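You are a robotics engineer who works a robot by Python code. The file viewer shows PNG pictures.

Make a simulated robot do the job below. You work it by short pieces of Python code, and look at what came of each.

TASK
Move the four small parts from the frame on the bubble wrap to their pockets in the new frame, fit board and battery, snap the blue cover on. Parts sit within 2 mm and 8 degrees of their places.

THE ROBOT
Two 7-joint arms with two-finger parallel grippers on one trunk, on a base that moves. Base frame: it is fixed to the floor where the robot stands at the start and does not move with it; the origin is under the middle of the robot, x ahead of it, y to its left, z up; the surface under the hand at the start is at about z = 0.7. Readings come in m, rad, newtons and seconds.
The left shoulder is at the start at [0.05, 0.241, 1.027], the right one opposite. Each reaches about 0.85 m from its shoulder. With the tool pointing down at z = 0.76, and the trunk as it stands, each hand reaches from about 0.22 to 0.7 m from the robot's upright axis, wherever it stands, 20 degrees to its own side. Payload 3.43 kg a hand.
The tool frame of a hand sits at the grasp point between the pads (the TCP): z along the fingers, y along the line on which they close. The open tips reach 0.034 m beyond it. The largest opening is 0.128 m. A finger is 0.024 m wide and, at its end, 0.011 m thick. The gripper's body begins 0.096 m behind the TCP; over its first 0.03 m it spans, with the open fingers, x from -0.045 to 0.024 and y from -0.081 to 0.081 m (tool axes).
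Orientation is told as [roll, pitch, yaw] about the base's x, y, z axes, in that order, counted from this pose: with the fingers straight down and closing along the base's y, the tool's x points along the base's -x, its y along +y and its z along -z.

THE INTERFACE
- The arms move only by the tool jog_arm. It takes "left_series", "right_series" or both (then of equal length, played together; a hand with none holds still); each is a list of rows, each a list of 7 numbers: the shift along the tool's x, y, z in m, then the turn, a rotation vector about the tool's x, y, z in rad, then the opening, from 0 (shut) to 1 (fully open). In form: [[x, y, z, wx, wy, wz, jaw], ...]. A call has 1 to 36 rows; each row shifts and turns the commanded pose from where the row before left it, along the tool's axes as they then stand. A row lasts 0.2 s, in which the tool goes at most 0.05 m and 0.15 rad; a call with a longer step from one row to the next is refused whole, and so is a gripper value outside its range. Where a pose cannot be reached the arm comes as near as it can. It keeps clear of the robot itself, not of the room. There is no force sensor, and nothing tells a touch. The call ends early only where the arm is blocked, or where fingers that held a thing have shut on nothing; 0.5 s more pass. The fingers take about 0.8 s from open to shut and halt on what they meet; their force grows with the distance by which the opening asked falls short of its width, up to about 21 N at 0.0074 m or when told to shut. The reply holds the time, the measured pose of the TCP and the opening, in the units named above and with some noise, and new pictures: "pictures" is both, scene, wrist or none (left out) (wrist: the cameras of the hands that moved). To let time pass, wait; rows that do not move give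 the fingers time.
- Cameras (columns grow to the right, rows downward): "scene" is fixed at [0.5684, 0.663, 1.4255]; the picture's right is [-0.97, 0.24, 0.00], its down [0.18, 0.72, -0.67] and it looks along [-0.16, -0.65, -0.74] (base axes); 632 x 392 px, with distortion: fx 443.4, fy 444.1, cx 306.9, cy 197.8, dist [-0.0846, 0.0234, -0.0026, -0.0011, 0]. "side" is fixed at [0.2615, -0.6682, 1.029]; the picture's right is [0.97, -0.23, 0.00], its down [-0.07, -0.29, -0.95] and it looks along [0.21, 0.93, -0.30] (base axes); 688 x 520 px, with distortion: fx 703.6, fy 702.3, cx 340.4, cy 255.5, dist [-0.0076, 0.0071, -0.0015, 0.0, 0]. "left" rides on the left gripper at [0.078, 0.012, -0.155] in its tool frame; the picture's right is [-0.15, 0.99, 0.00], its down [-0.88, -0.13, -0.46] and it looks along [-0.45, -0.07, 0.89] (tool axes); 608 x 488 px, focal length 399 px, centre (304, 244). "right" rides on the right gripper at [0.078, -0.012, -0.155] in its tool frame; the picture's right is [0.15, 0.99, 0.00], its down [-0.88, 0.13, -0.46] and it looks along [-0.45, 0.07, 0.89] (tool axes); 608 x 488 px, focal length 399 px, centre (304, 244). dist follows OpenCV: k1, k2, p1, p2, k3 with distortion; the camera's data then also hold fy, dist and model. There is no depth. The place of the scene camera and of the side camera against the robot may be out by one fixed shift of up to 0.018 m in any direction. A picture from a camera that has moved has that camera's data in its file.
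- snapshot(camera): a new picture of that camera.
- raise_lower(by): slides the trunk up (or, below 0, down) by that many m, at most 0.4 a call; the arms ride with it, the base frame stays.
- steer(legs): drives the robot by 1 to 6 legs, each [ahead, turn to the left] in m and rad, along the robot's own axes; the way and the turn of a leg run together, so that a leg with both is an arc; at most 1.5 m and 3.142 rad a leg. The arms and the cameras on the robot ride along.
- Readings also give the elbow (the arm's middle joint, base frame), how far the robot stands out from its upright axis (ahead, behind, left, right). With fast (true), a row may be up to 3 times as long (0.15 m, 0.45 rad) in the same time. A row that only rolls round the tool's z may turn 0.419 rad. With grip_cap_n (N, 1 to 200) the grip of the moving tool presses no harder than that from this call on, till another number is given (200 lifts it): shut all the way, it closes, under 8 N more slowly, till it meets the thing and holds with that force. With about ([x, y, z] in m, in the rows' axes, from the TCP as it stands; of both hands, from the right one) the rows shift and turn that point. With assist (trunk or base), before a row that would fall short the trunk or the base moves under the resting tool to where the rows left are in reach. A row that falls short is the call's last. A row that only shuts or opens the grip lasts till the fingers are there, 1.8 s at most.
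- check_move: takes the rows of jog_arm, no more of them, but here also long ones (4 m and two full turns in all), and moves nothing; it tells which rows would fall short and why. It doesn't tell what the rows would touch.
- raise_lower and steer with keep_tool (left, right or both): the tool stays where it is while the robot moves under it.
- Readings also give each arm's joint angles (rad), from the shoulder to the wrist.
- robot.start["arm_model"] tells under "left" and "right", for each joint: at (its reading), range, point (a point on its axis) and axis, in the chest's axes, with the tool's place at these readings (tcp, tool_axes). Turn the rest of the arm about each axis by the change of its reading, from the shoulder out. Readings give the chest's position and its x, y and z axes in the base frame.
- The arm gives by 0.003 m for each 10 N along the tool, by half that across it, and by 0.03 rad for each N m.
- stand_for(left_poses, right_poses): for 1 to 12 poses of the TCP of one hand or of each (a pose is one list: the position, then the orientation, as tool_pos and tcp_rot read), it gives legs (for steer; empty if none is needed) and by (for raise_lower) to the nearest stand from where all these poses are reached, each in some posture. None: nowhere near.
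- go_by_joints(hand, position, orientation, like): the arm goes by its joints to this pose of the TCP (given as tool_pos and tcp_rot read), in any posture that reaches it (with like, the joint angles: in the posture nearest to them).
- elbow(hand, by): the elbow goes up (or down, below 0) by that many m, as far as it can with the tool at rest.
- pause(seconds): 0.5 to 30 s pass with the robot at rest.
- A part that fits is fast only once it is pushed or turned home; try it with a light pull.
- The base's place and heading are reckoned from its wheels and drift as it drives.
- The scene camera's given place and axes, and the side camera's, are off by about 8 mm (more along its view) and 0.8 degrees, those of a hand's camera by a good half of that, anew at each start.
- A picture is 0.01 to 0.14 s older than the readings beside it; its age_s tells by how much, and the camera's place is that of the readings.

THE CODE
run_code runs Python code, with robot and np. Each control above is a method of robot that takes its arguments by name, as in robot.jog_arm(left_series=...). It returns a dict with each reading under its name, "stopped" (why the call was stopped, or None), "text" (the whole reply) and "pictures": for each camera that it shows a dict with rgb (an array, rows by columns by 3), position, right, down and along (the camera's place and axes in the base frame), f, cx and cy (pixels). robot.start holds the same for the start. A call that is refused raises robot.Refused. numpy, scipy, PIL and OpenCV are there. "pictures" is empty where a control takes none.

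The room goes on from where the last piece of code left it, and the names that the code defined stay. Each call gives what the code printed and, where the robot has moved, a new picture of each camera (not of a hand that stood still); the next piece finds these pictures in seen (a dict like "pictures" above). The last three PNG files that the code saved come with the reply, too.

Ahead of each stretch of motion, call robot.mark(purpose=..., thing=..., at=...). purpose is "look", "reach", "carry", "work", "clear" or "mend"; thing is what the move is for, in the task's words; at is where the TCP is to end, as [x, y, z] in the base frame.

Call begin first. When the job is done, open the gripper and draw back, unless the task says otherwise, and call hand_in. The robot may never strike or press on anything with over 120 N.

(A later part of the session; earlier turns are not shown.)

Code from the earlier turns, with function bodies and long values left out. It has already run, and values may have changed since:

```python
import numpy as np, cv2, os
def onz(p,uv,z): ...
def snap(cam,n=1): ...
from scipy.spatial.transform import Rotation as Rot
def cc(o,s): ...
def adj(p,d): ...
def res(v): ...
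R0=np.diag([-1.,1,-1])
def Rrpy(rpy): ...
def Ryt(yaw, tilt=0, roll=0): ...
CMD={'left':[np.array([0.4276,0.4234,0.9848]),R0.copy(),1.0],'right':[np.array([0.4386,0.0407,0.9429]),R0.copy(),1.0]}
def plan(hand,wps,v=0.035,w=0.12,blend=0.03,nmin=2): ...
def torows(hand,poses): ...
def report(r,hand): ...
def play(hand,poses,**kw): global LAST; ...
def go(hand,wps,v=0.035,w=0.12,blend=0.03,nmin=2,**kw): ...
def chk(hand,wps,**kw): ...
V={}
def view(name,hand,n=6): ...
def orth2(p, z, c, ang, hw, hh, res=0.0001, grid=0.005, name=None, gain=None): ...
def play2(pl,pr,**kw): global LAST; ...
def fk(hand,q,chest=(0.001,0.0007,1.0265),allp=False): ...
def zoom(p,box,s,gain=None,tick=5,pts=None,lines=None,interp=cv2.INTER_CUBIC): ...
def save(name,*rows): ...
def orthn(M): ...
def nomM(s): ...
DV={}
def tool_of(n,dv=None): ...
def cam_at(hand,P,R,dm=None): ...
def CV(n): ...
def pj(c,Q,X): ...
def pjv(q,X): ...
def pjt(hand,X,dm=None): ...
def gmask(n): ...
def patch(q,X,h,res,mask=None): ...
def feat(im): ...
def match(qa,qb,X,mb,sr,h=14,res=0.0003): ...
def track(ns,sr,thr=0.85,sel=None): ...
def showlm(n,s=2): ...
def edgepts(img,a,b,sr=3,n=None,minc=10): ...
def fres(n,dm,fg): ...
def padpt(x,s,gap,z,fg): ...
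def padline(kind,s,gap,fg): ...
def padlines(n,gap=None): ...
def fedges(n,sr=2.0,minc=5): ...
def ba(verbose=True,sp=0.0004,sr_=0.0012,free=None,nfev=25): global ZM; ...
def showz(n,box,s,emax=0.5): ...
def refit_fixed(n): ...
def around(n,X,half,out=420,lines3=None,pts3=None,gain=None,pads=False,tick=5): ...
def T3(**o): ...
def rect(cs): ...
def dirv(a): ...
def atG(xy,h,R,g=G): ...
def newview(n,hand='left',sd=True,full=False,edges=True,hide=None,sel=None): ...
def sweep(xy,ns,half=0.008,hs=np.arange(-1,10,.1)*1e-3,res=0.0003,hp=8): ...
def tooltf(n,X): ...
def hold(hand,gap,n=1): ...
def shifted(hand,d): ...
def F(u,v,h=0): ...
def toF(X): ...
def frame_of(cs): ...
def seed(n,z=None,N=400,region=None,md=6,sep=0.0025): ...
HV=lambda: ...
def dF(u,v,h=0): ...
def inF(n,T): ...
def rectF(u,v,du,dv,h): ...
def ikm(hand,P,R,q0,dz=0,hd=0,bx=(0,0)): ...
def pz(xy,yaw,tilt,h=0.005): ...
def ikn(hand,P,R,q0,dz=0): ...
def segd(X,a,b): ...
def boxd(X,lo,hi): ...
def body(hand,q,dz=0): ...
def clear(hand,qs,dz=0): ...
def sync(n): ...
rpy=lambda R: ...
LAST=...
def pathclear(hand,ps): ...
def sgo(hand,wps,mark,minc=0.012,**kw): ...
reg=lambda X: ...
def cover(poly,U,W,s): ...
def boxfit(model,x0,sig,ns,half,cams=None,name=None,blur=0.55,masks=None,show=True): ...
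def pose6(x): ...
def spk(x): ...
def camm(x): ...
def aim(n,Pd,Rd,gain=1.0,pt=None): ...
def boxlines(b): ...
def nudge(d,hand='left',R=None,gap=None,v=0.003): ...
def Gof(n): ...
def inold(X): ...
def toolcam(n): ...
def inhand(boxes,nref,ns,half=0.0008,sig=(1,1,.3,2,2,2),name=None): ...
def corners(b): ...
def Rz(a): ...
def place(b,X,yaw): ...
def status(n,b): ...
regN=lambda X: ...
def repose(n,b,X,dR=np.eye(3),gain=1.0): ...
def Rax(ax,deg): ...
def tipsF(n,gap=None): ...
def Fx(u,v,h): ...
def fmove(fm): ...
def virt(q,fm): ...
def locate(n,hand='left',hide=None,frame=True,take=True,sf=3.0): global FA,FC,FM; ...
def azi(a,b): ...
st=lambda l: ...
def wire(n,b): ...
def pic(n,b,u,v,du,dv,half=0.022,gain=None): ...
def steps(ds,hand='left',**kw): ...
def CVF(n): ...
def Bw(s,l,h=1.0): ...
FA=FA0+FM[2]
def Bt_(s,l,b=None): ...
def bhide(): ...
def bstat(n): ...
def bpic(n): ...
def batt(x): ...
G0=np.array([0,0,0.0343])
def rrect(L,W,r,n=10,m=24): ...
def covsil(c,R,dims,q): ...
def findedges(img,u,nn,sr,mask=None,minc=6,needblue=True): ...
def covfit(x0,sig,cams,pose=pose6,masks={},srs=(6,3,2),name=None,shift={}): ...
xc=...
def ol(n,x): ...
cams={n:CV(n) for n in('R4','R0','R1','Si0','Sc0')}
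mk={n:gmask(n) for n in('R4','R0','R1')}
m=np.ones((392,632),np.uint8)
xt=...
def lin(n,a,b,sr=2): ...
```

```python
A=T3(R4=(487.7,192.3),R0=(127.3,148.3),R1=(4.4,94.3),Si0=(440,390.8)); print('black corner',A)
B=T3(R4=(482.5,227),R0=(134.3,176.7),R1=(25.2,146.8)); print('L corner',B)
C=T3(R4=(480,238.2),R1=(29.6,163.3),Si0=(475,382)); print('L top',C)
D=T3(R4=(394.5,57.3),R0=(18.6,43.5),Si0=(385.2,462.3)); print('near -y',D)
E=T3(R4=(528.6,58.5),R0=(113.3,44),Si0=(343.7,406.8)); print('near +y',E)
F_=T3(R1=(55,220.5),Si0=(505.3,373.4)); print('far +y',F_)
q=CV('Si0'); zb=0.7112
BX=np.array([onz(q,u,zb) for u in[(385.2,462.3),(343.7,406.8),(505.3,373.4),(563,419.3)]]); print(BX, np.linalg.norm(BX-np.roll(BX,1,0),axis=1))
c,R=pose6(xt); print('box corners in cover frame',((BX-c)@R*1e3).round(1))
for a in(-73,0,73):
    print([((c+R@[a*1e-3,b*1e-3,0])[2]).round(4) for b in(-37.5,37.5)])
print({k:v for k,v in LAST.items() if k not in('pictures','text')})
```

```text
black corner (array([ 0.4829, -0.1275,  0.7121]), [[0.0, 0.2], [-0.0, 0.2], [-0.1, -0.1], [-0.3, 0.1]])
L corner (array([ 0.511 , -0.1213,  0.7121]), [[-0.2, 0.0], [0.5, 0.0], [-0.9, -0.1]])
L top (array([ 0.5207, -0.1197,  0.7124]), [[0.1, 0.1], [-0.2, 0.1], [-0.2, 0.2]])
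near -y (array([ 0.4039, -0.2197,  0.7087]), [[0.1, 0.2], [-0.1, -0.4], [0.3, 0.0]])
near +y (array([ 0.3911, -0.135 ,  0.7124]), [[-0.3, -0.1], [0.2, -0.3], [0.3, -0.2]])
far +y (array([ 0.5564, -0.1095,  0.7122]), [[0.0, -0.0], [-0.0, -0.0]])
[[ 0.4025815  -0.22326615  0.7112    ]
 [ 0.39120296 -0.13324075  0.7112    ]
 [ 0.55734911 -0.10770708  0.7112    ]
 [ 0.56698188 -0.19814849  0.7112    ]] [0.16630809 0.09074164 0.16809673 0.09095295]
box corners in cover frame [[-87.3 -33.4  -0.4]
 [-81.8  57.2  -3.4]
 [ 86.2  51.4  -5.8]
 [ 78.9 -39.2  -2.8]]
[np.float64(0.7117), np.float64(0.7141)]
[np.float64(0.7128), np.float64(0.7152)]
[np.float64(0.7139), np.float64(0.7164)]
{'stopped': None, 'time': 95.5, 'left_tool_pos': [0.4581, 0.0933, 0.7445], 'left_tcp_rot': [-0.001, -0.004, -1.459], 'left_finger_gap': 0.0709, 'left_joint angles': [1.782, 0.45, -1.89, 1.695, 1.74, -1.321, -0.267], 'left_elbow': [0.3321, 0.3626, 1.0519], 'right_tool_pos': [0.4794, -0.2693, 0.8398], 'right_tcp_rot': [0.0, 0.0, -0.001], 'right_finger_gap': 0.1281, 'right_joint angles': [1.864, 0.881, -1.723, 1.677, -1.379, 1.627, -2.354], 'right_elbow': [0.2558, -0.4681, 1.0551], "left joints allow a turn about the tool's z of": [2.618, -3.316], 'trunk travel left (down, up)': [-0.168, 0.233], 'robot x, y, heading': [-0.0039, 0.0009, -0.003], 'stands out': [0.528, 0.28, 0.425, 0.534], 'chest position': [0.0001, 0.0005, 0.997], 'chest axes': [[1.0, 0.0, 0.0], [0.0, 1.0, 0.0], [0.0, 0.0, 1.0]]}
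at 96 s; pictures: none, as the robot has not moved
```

```python
pL=np.array([0.37,0.27,0.82]); RL=Ryt(-62,15)
wl=[(shifted('left',[0,0,0.045]),None,None),(pL,RL,None)]
chk('left',wl); print(pathclear('left',plan('left',wl)))
c,Q=cam_at('left',pL,RL); print(c,pj(c,Q,np.array([F(u,v,8) for u in(-82,82) for v in(-37,37)])).round())
cc,Rc=pose6(xt); Rg=Rc@R0
def atC(dx,dy,dz,R=None): return cc+Rc@np.array([dx,dy,dz])*1e-3-(Rg if R is None else R)@G0
wr=[(atC(0,0,45),Rg,0.092),(atC(0,0,7),Rg,0.088)]
chk('right',wr); print(pathclear('right',plan('right',wr)),wr[-1][0],CMD['right'])
```

```text
9 rows: every row is in reach
end q [ 1.99  1.35 -1.84  2.22  1.78 -1.37 -0.22] {'bulb': 0.113, 'socket': 0.144, 'beam': 0.119, 'fan': 0.112, 'boxes': 0.189, 'post': 0.187, 'bottle': 0.242}
0.112
[0.32548106 0.37941312 0.9559935 ] [[269. 366.]
 [331. 372.]
 [303. 265.]
 [382. 277.]]
7 rows: every row is in reach
end q [ 1.7   0.69 -1.76  1.7  -1.48  1.42 -2.33] {'bulb': 0.413, 'socket': 0.443, 'beam': 0.458, 'fan': 0.51, 'boxes': 0.447, 'post': 0.384, 'bottle': 0.447}
0.384 [ 0.48179832 -0.17579057  0.75529945] [array([ 0.48, -0.27,  0.84]), array([[-1.,  0.,  0.],
       [ 0.,  1.,  0.],
       [ 0.,  0., -1.]]), 1.0]
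at 96 s; pictures: scene, side
```

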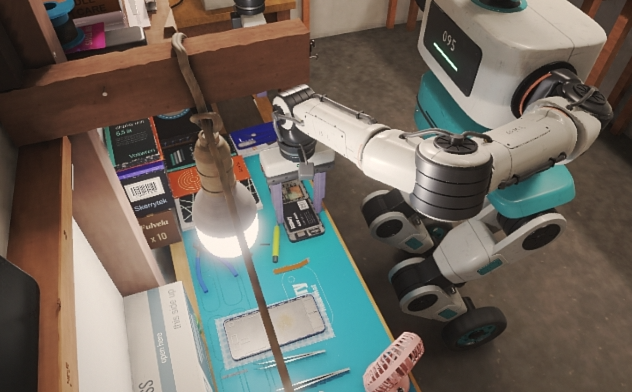

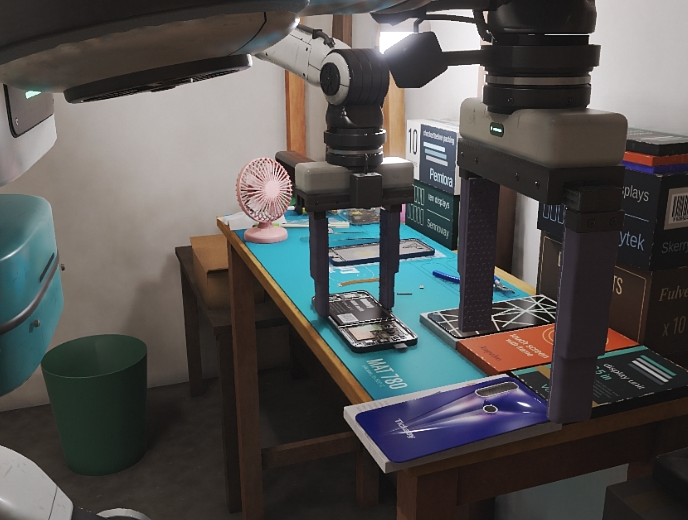

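```python
print([j['range'] for j in robot.start['arm_model']['left']['joints']] if 'joints' in robot.start['arm_model']['left'] else robot.start['arm_model']['left'])
for pL,RL in[(np.array([0.39,0.255,0.80]),Ryt(-68,28)),(np.array([0.385,0.24,0.785]),Ryt(-60,30)),(np.array([0.40,0.26,0.81]),Ryt(-72,26))]:
    wl=[(shifted('left',[0,0,0.045]),None,None),(pL,RL,0.12)]
    print(pathclear('left',plan('left',wl)))
    c,Q=cam_at('left',pL,RL); print(c,pj(c,Q,np.array([F(u,v,8) for u in(-82,82) for v in(-37,37)])).round().tolist())
```

```text
{'at': [-0.38415, 2.18131, 0.51958, 1.5584, 2.13122, -1.62892, 0.2796], 'range': [[-1.15192, 2.96706], [-0.40143, 2.56563], [-2.56563, 2.56563], [0.03491, 2.51327], [-2.86234, 2.86234], [-2.00713, 2.00713], [-3.00197, 3.00197]], 'point': [[0.05, 0.1767, 0.0], [0.05, 0.2411, 0.0], [0.07, 0.3174, 0.0494], [0.1357, 0.4895, 0.1658], [0.2319, 0.4796, 0.182], [0.4277, 0.4236, 0.194], [0.4278, 0.4236, 0.139]], 'axis': [[0.0, -1.0, 0.0], [0.9271, 0.0, -0.3747], [-0.2148, -0.8194, -0.5315], [0.1938, 0.4976, -0.8455], [-0.9598, 0.2744, -0.0585], [-0.2749, -0.9615, -0.0002], [-0.0004, -0.0001, 1.0]], 'slides': [False, False, False, False, False, False, False], 'tcp': [0.4278, 0.4236, -0.042], 'tool_axes': [[-1.0, -0.0011, -0.0004], [-0.0011, 1.0, 0.0001], [0.0004, 0.0001, -1.0]]}
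end q [ 1.85  1.43 -1.83  2.17  1.84 -1.13 -0.5 ] {'bulb': 0.111, 'socket': 0.134, 'beam': 0.12, 'fan': 0.062, 'boxes': 0.179, 'post': 0.185, 'bottle': 0.23}
0.062
[0.34683    0.39403916 0.9060748 ] [[277.0, 315.0], [341.0, 316.0], [295.0, 225.0], [384.0, 229.0]]
end q [ 1.82  1.45 -1.87  2.27  1.7  -1.01 -0.27] {'bulb': 0.122, 'socket': 0.145, 'beam': 0.122, 'fan': 0.07, 'boxes': 0.187, 'post': 0.186, 'bottle': 0.232}
0.07
[0.32109283 0.37480738 0.88594673] [[251.0, 314.0], [316.0, 318.0], [289.0, 225.0], [379.0, 236.0]]
end q [ 1.86  1.37 -1.8   2.1   1.89 -1.2  -0.58] {'bulb': 0.098, 'socket': 0.122, 'beam': 0.119, 'fan': 0.067, 'boxes': 0.171, 'post': 0.182, 'bottle': 0.228}
0.067
[0.36780532 0.39810703 0.92107363] [[285.0, 317.0], [348.0, 316.0], [292.0, 225.0], [380.0, 225.0]]
at 96 s; pictures: none, as the robot has not moved
```

```python
pL=np.array([0.385,0.25,0.79]); RL=Ryt(-58,33)
sgo('left',[(shifted('left',[0,0,0.045]),None,None),(pL,RL,0.12)],('clear','battery'))
sgo('right',wr,('reach','blue cover',atC(0,0,-2)))
locate('R5','right',frame=False); locate('L49','left'); view('Si51','side',8)
```

```text
end q [ 1.82  1.52 -1.86  2.28  1.72 -0.98 -0.31] {'bulb': 0.122, 'socket': 0.145, 'beam': 0.121, 'fan': 0.066, 'boxes': 0.185, 'post': 0.186, 'bottle': 0.233}
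10 every row is in reach
left t 98.1 stopped None pos [0.3841 0.2506 0.7909] err mm [-0.9  0.6  0.9] rot err mrad [-0.4 -1.3  5.8] gap 0.1204
   q [1.792, 1.525, -1.827, 2.285, 1.719, -0.983, -0.302] elbow [0.0821, 0.5517, 0.9921] chest [0.0001, 0.0005, 0.9975]
end q [ 1.7   0.69 -1.76  1.7  -1.48  1.42 -2.33] {'bulb': 0.413, 'socket': 0.443, 'beam': 0.458, 'fan': 0.51, 'boxes': 0.447, 'post': 0.384, 'bottle': 0.447}
7 every row is in reach
right t 99.9 stopped None pos [ 0.4813 -0.176   0.7548] err mm [-0.5 -0.2 -0.5] rot err mrad [ 0.8 -0.4 -0.1] gap 0.088
   q [1.702, 0.689, -1.766, 1.702, -1.473, 1.414, -2.334] elbow [0.3002, -0.4201, 1.0277] chest [0.0001, 0.0005, 0.9972]
R5 cam in tool [ 0.0773 -0.0113 -0.1564] [-0.4505  0.0679  0.8902]
R5 static 49 0.12 frame 0 None dv [ 0.47  0.16 -0.71 -1.07 -0.48  0.15] frame move [-0.72  1.16 -0.55]
G at [ 0.4696 -0.1766  0.7209] h 19.74 actual-cmd at G [-0.96  0.22 -0.01] rot [ 0.6 -0.5  0.1]
L49 cam in tool [ 0.0773  0.0102 -0.1544] [-0.4496 -0.0653  0.8908]
L49 static 98 0.18 frame 3 0.13 dv [ 0.36  0.62  0.51 -0.24  0.07 -0.25] frame move [-0.15  0.76 -0.47]
G at [0.3883 0.2438 0.7549] h 53.67 actual-cmd at G [-1.38  1.2  -0.04] rot [1.6 1.3 5.2]
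at 100 s; pictures: scene, right, left, side
```

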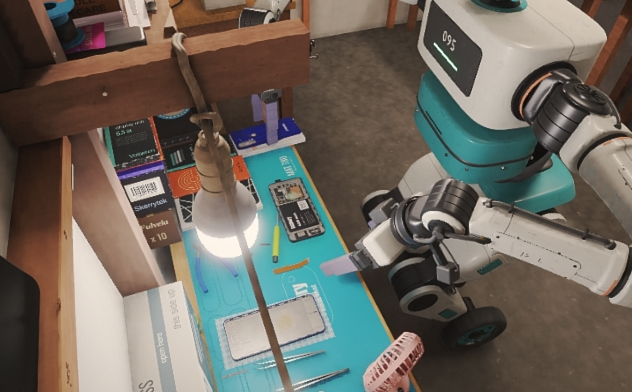

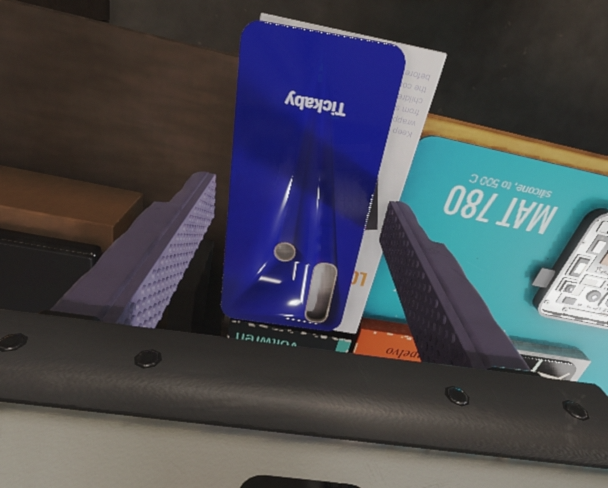

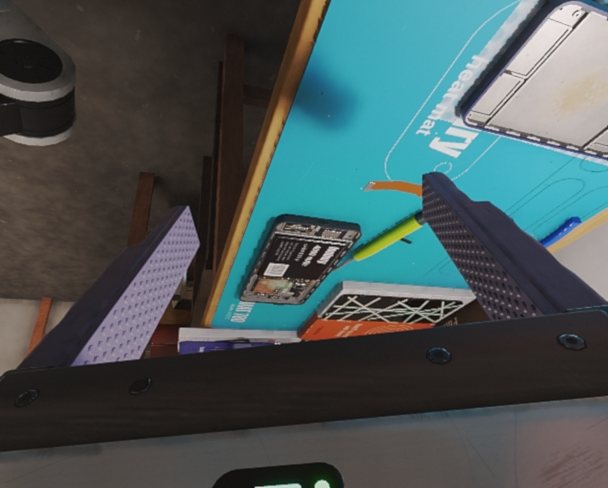

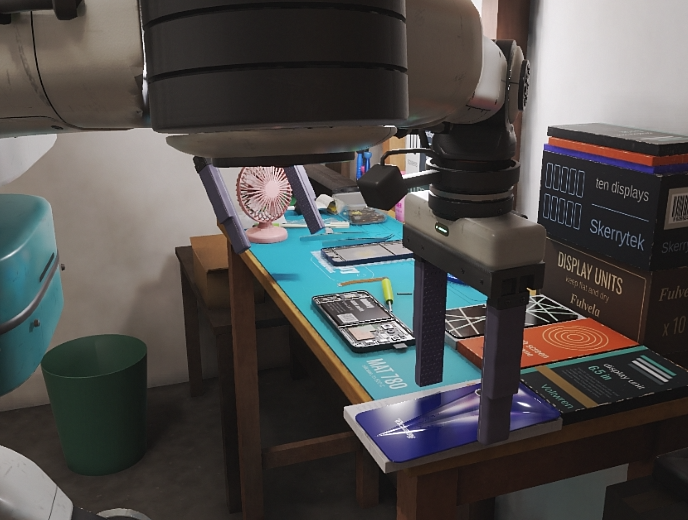

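```python
cams={n:CV(n) for n in('R5','R4','R0','R1','Si0','Sc0')}; mk['R5']=gmask('R5')
xt2=covfit(xt,[10,10,5,5,3,3,5,5,3,1],cams,masks=mk,srs=(4,2,1.5),shift={'R5':.2,'R0':.7,'R1':.7,'R4':.5,'Si0':.3,'Sc0':.5})
x5=covfit(xt2*[1,1,1,1,1,1,0,0,1,1]+[0,0,0,0,0,0,165,75,0,0],[10,10,5,5,3,3,.01,.5,3,.01],{'R5':cams['R5']},masks=mk,srs=(4,2,1.5),name='a.png')
def tipsW(n,gap=None):
    g=(V[n]['gap'] if gap is None else gap)/2; P,R=tool_of(n); return P+np.array([[x,s*y,.0343] for s in(-1,1) for x,y in((.012,g),(-.012,g),(-.012,g+.011),(.012,g+.011))])@R.T
tw=tipsW('R5'); print(tw.round(4))
for x in(xt2,x5):
    c,R=pose6(x); print(((tw-c)@R*1e3).round(1)[[0,1,4,5]].tolist())
ls=[tw[[0,1,2,3,0]],tw[[4,5,6,7,4]]]
save('b.png',[around('Si51',tw[:4].mean(0),0.02,600,lines3=ls),around('Si51',tw[4:].mean(0),0.02,600,lines3=ls)],[around('Si51',tw[:4].mean(0),0.02,600,gain=(0,130)),around('Si51',tw[4:].mean(0),0.02,600)])
save('c.png',[around('R5',tw[:4].mean(0),0.02,600,lines3=ls),around('R5',tw[4:].mean(0),0.02,600,lines3=ls)],[zoom(V['R5'],(215,230,365,335),8)])
```

```text
fit [482.11, -174.63, 12.75, 10.69, 0.92, 1.83, 165.93, 75.58, 9.3, -0.01] 
 sd [0.15, 0.11, 0.3, 0.04, 0.06, 0.09, 0.28, 0.13, 0.2, 0.2] {'R5': (142, 0.11, [-0.07, 0.01]), 'R4': (126, 0.19, [0.26, 0.48]), 'R0': (120, 0.12, [0.91, 0.74]), 'R1': (18, 0.21, [-0.23, -0.38]), 'Si0': (163, 0.14, [-0.41, 0.03]), 'Sc0': (146, 0.11, [-0.3, 0.49])}
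fit [481.7, -174.77, 12.82, 10.66, 0.98, 1.89, 165.0, 75.65, 9.1, -0.01] 
 sd [0.06, 0.12, 0.69, 0.05, 0.22, 0.88, 0.01, 0.27, 0.27, 0.01] {'R5': (141, 0.11, [0.0, 0.0])}
[[ 0.4775 -0.2198  0.7194]
 [ 0.5011 -0.2154  0.7198]
 [ 0.5032 -0.2262  0.7194]
 [ 0.4796 -0.2306  0.719 ]
 [ 0.4612 -0.1334  0.7223]
 [ 0.4848 -0.129   0.7226]
 [ 0.4827 -0.1181  0.723 ]
 [ 0.4592 -0.1226  0.7226]]
[[-12.8, -43.4, 7.0], [11.2, -43.4, 7.0], [-12.8, 44.6, 7.1], [11.2, 44.6, 7.1]]
[[-12.3, -43.3, 7.0], [11.7, -43.3, 7.0], [-12.4, 44.7, 7.0], [11.6, 44.7, 7.0]]
at 100 s; pictures: a.png, b.png, c.png
```

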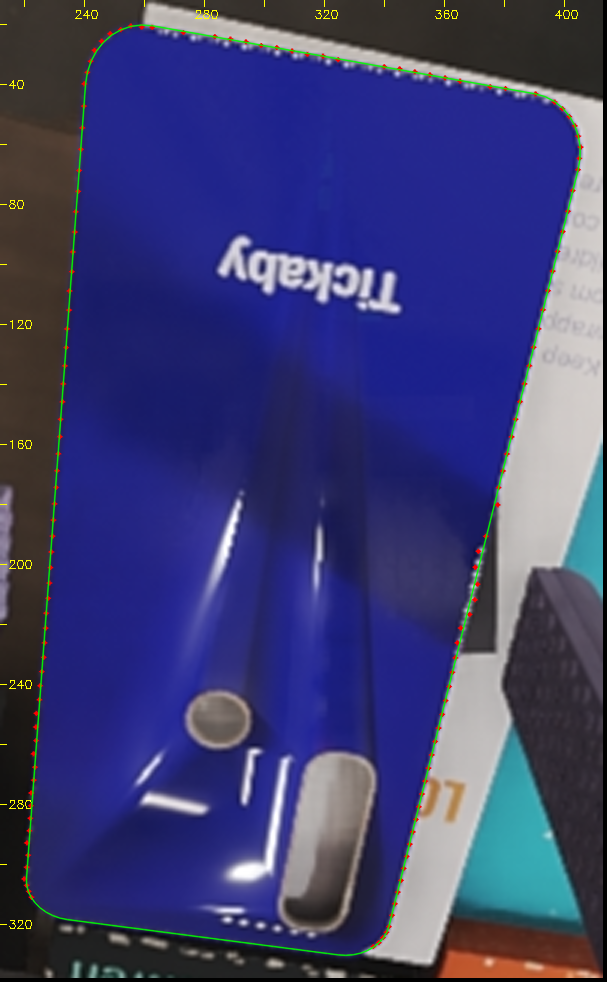

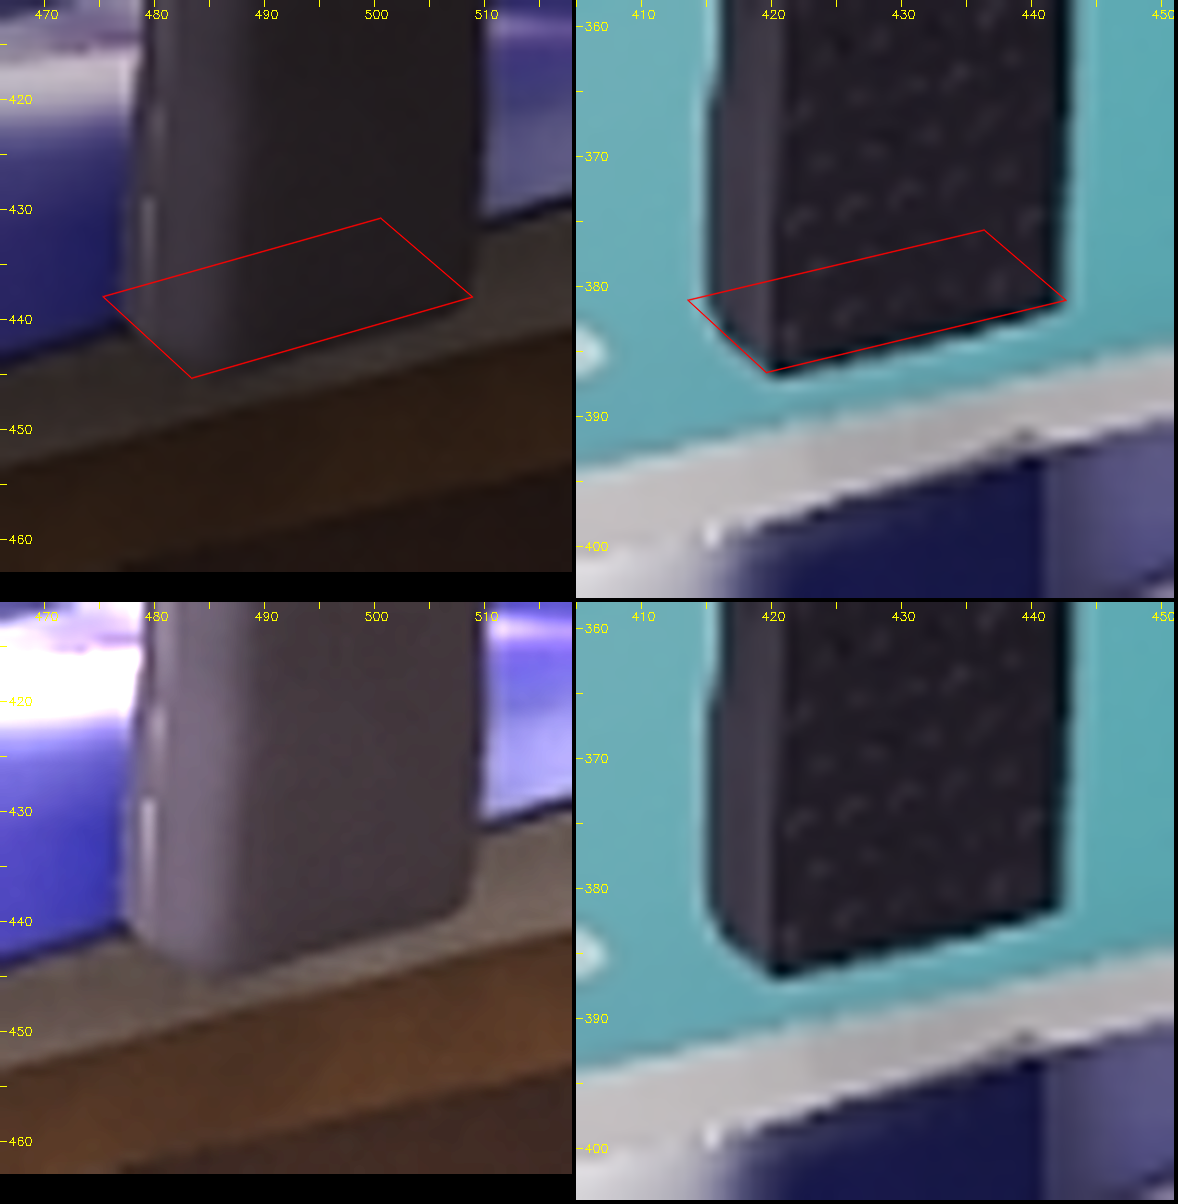

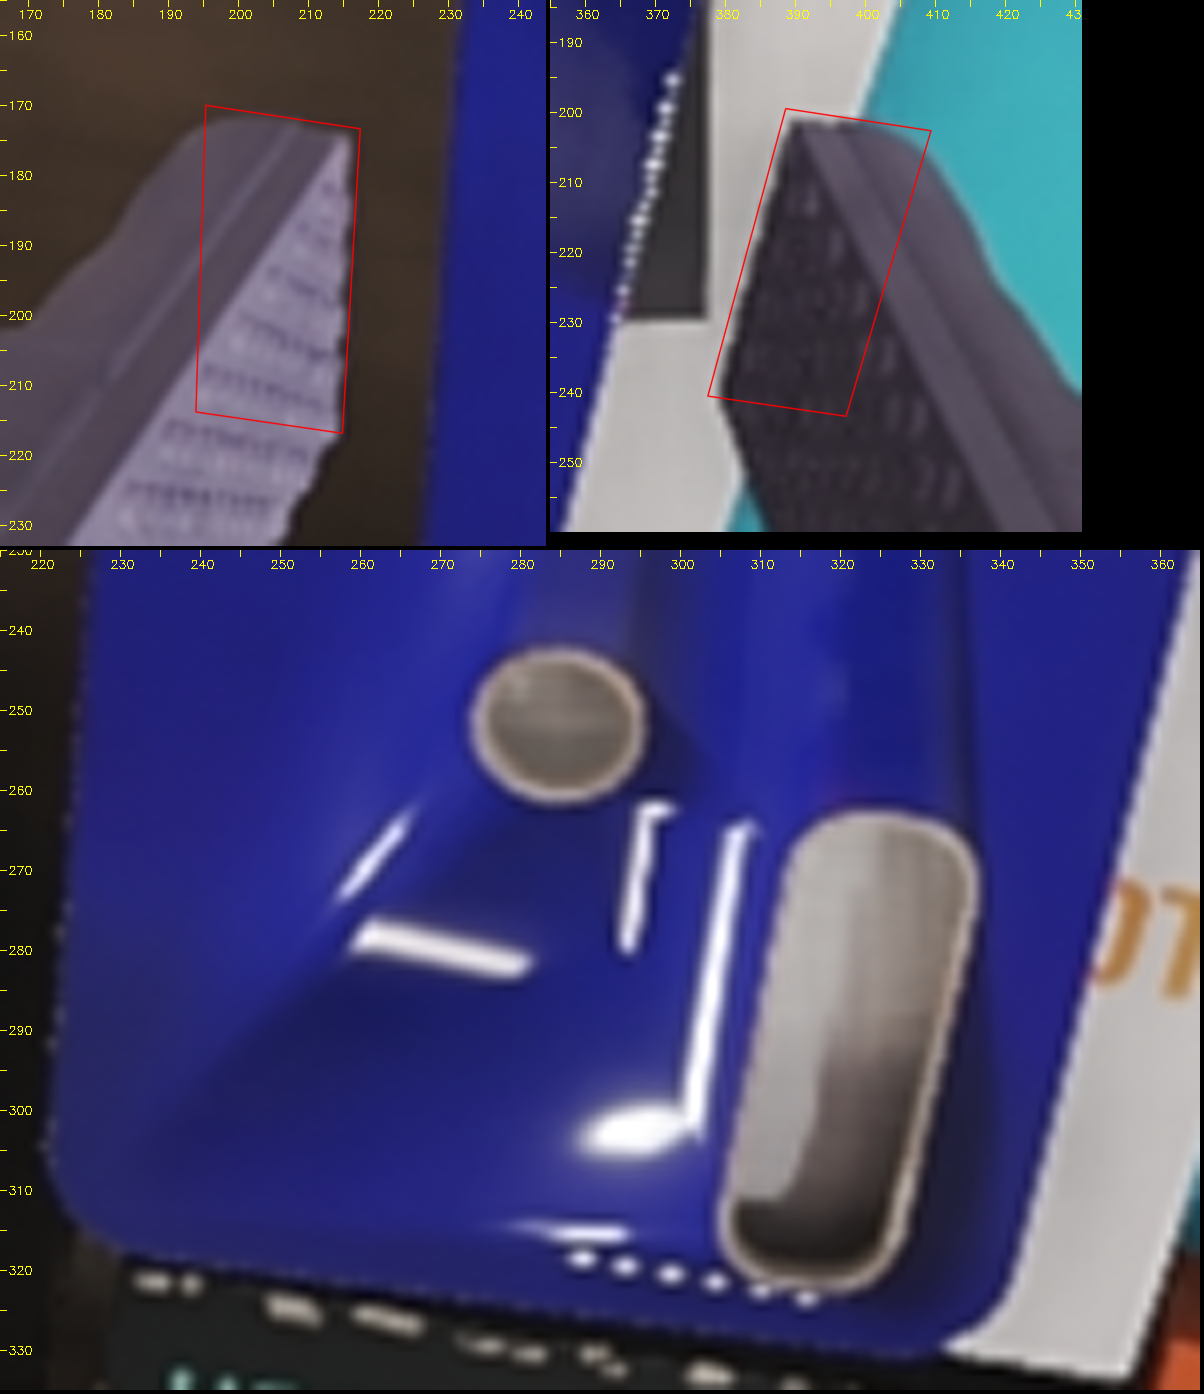

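```python
cc,Rc=pose6(x5)
nudge(Rc@np.array([0.3,-0.7,-9.1])*1e-3,'right',gap=0.083,v=0.004)
locate('R6','right',frame=False); view('Si52','side',8)
x6=covfit(x5,[10,10,5,5,3,3,.01,.01,.01,.01],{'R6':CV('R6')},masks={'R6':gmask('R6')},srs=(4,2,1.5))
tw=tipsW('R6'); print(tw.round(4)); print(((tw-cc)@Rc*1e3).round(1)[[0,1,4,5]].tolist())
ls=[tw[[0,1,2,3,0]],tw[[4,5,6,7,4]]]
save('b.png',[around('Si52',tw[:4].mean(0),0.02,600,lines3=ls),around('Si52',tw[4:].mean(0),0.02,600,lines3=ls)],[around('Si52',tw[:4].mean(0),0.02,600,gain=(0,130)),around('Si52',tw[4:].mean(0),0.02,600)])
save('c.png',[zoom(V['L49'],(170,315,330,365),10,tick=10)])
```

```text
right t 101.5 stopped None pos [ 0.4816 -0.1775  0.7467] err mm [-0.7 -1.4  0.5] rot err mrad [ 1.5  1.7 -1.1] gap 0.0819
   q [1.684, 0.689, -1.77, 1.695, -1.485, 1.4, -2.337] elbow [0.3026, -0.4242, 1.0201] chest [0.0001, 0.0005, 0.9972]
R6 cam in tool [ 0.0767 -0.0104 -0.1548] [-0.452   0.0678  0.8895]
R6 static 49 0.09 frame 0 None dv [ 0.4   0.3  -0.29 -0.66 -0.37  0.17] frame move [-0.72  1.16 -0.55]
G at [ 0.4705 -0.1769  0.7118] h 10.64 actual-cmd at G [-0.52  0.25  0.01] rot [ 1.6  0.  -0.6]
fit [481.85, -174.94, 12.33, 10.7, 1.15, 3.19, 165.0, 75.65, 9.1, -0.01] 
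 sd [0.08, 0.33, 0.29, 0.05, 0.22, 2.73, 0.01, 0.01, 0.01, 0.01] {'R6': (139, 0.12, [0.0, 0.0])}
[[ 0.4779 -0.2171  0.7103]
 [ 0.5015 -0.2127  0.7107]
 [ 0.5035 -0.2235  0.7104]
 [ 0.4799 -0.2279  0.71  ]
 [ 0.4628 -0.1367  0.7131]
 [ 0.4863 -0.1322  0.7135]
 [ 0.4843 -0.1214  0.7139]
 [ 0.4607 -0.1259  0.7135]]
[[-11.6, -41.0, -2.1], [12.4, -41.0, -2.1], [-11.6, 40.9, -2.1], [12.4, 40.9, -2.1]]
at 102 s; pictures: scene, right, side, b.png, c.png
```

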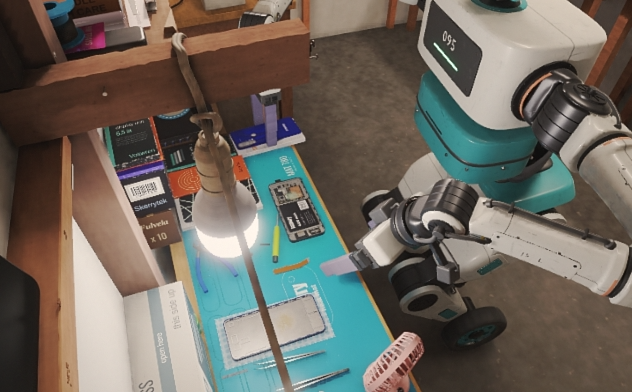

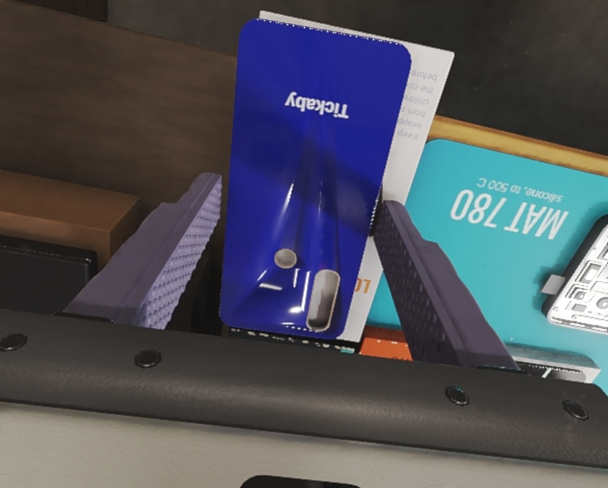

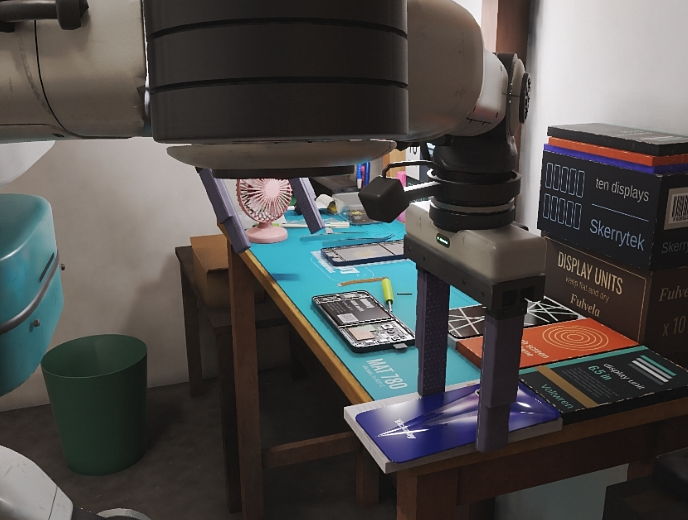

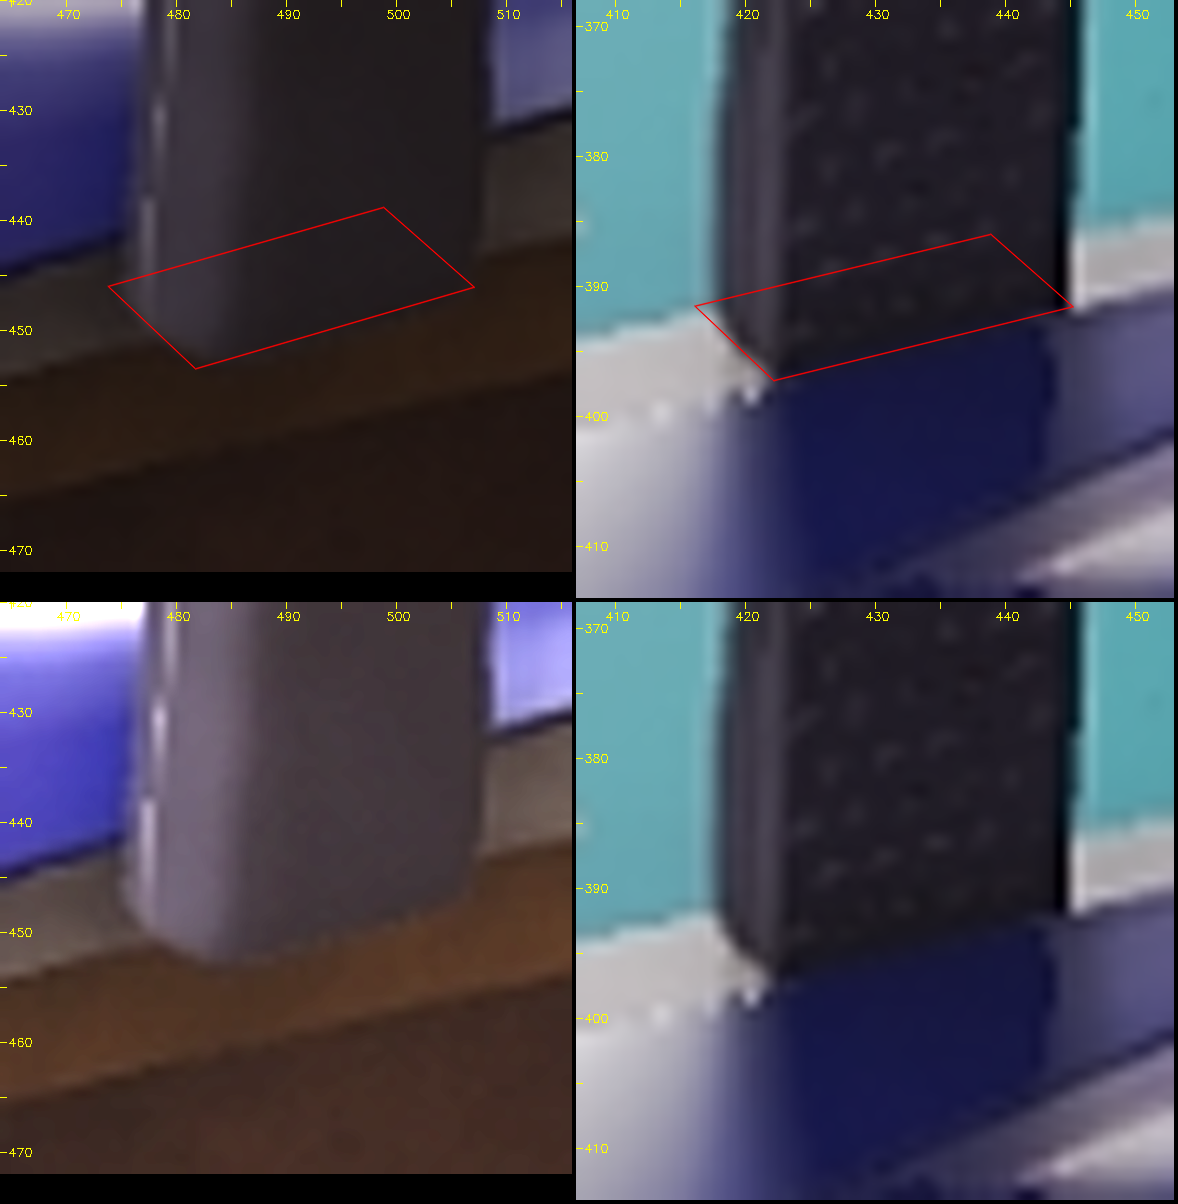

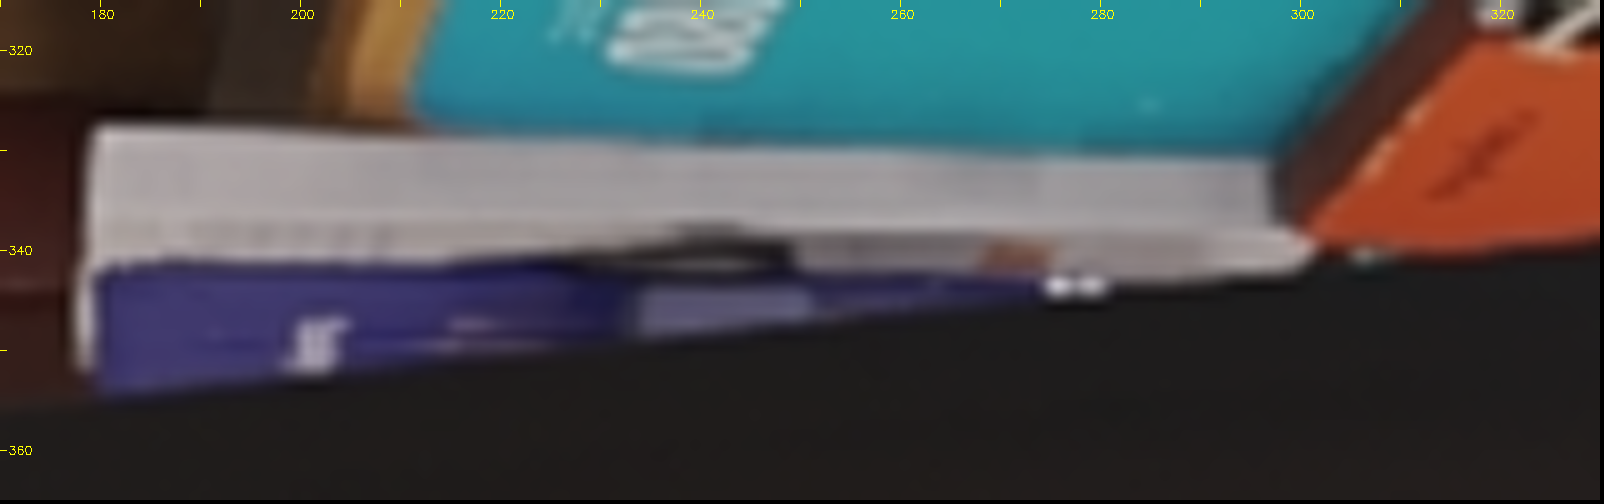

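```python
play('right',hold('right',0.0),grip_cap_n=7)
locate('R7','right',frame=False); view('Si53','side',8)
x7=covfit(x5,[10,10,5,5,3,.5,.01,.01,.01,.01],{'R7':CV('R7')},masks={'R7':gmask('R7')},srs=(4,2,1.5),name='a.png')
tw=tipsW('R7'); c,R=pose6(x7); print(((tw-c)@R*1e3).round(1)[[0,1,4,5]].tolist())
```

```text
right t 102.8 stopped None pos [ 0.4818 -0.1773  0.7466] err mm [-0.5 -1.2  0.4] rot err mrad [ 1.  -1.4 -2.1] gap 0.0724
   q [1.684, 0.689, -1.77, 1.696, -1.489, 1.398, -2.335] elbow [0.3026, -0.4242, 1.0201] chest [-0.0, 0.0006, 0.9973]
R7 cam in tool [ 0.0755 -0.0096 -0.1553] [-0.451   0.069   0.8899]
R7 static 49 0.08 frame 0 None dv [-0.21 -0.62 -0.86 -1.07 -0.4   0.47] frame move [-0.72  1.16 -0.55]
G at [ 0.471  -0.1765  0.7116] h 10.41 actual-cmd at G [-0.04  0.65 -0.23] rot [ 1.3 -2.1 -0.2]
fit [482.96, -174.62, 12.71, 10.8, 1.34, 1.92, 165.0, 75.65, 9.1, -0.01] 
 sd [0.05, 0.07, 0.22, 0.05, 0.22, 0.5, 0.01, 0.01, 0.01, 0.01] {'R7': (112, 0.1, [0.0, 0.0])}
[[-12.4, -35.8, -2.1], [11.6, -35.9, -2.2], [-12.2, 36.6, -2.1], [11.8, 36.5, -2.3]]
at 103 s; pictures: scene, right, side, a.png
```

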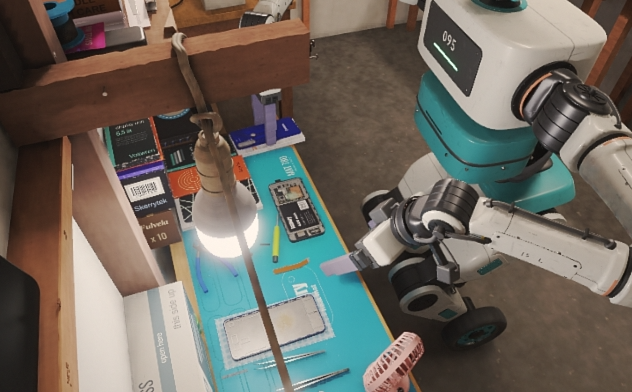

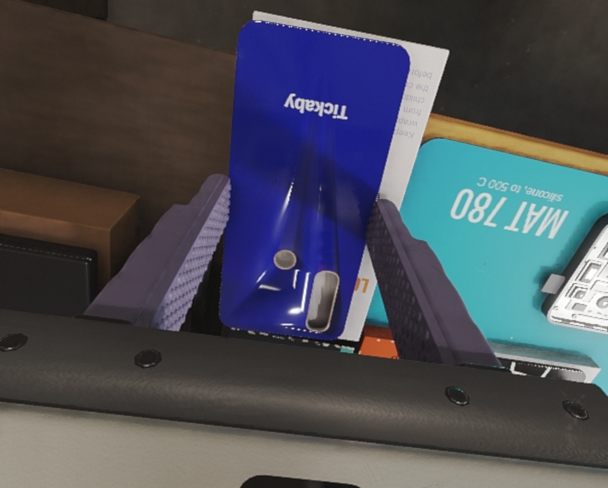

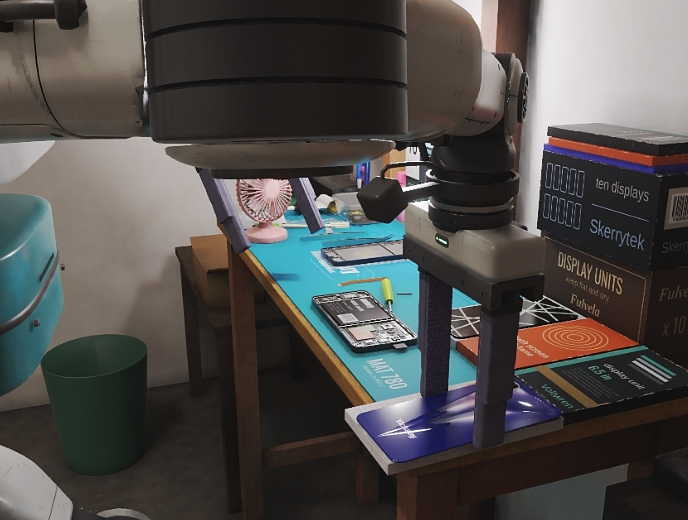

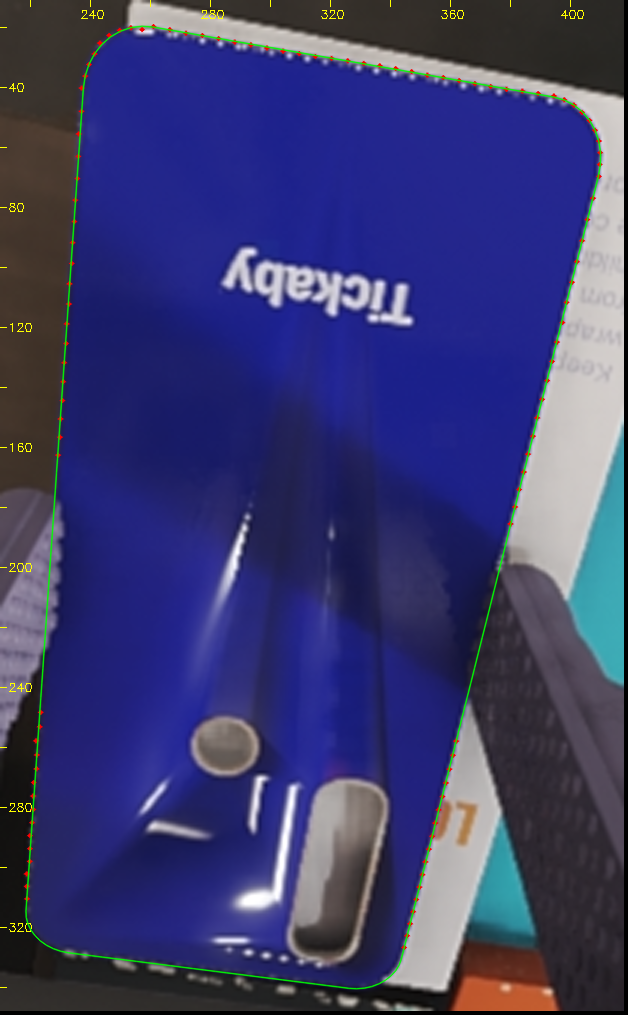

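```python
Rp=Ryt(FA-90,0)
robot.mark(purpose='carry',thing='blue cover',at=[float(x) for x in F(0,0.15,7)-Rp@G0])
go('right',[(shifted('right',[0,0,0.03]),None,None)],v=0.012)
locate('R8','right',frame=False); view('Si54','side',8); view('L50','left',8); DV['L50']=DV['L49'].copy()
def covt(n,x0=None,name=None,sig=(3,3,2,2,3,.3)):
    P,R=tool_of(n); x0=np.array([0,0,2.1,0,0,0,165,75.65,9.1,0]) if x0 is None else x0
    def ps(x): 
        B=R@R0; return P+R@G0+B@(x[:3]*1e-3),B@Rot.from_euler('ZYX',[x[3],-x[4],x[5]],degrees=True).as_matrix()
    x=covfit(x0,list(sig)+[.01]*4,{n:CV(n)},pose=ps,masks={n:gmask(n)},srs=(4,2,1.5),name=name); return x,ps(x)
xh7,_=covt('R7'); xh8,w8=covt('R8')
save('a.png',[around('Si54',w8[0],0.09,1300,tick=10)])
```

```text
right t 104.2 stopped None pos [ 0.4828 -0.1766  0.7753] err mm [ 0.5 -0.5 -0.9] rot err mrad [ 1.  -1.4 -1.1] gap 0.0724
   q [1.73, 0.691, -1.738, 1.695, -1.447, 1.456, -2.34] elbow [0.2996, -0.4237, 1.0328] chest [0.0001, 0.0005, 0.9972]
R8 cam in tool [ 0.0764 -0.0116 -0.1567] [-0.4514  0.0658  0.8899]
R8 static 52 0.1 frame 0 None dv [-0.42  0.61 -0.82 -1.08  0.18  0.76] frame move [-0.72  1.16 -0.55]
G at [ 0.4715 -0.1773  0.7416] h 40.44 actual-cmd at G [ 0.42 -0.18 -0.2 ] rot [-1.8 -2.6  0.4]
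L50 cam in tool [ 0.0773  0.0102 -0.1544] [-0.4498 -0.0651  0.8907]
fit [0.33, -0.33, 2.2, 0.15, 0.33, 0.01, 165.0, 75.65, 9.1, 0.0] 
 sd [0.05, 0.06, 0.21, 0.05, 0.22, 0.3, 0.01, 0.01, 0.01, 0.01] {'R7': (112, 0.1, [0.0, 0.0])}
fit [0.33, -0.35, 2.22, 0.12, 0.41, 0.01, 165.0, 75.65, 9.1, 0.0] 
 sd [0.05, 0.06, 0.21, 0.04, 0.22, 0.3, 0.01, 0.01, 0.01, 0.01] {'R8': (110, 0.11, [0.0, 0.0])}
at 104 s; pictures: scene, right, side, a.png
```

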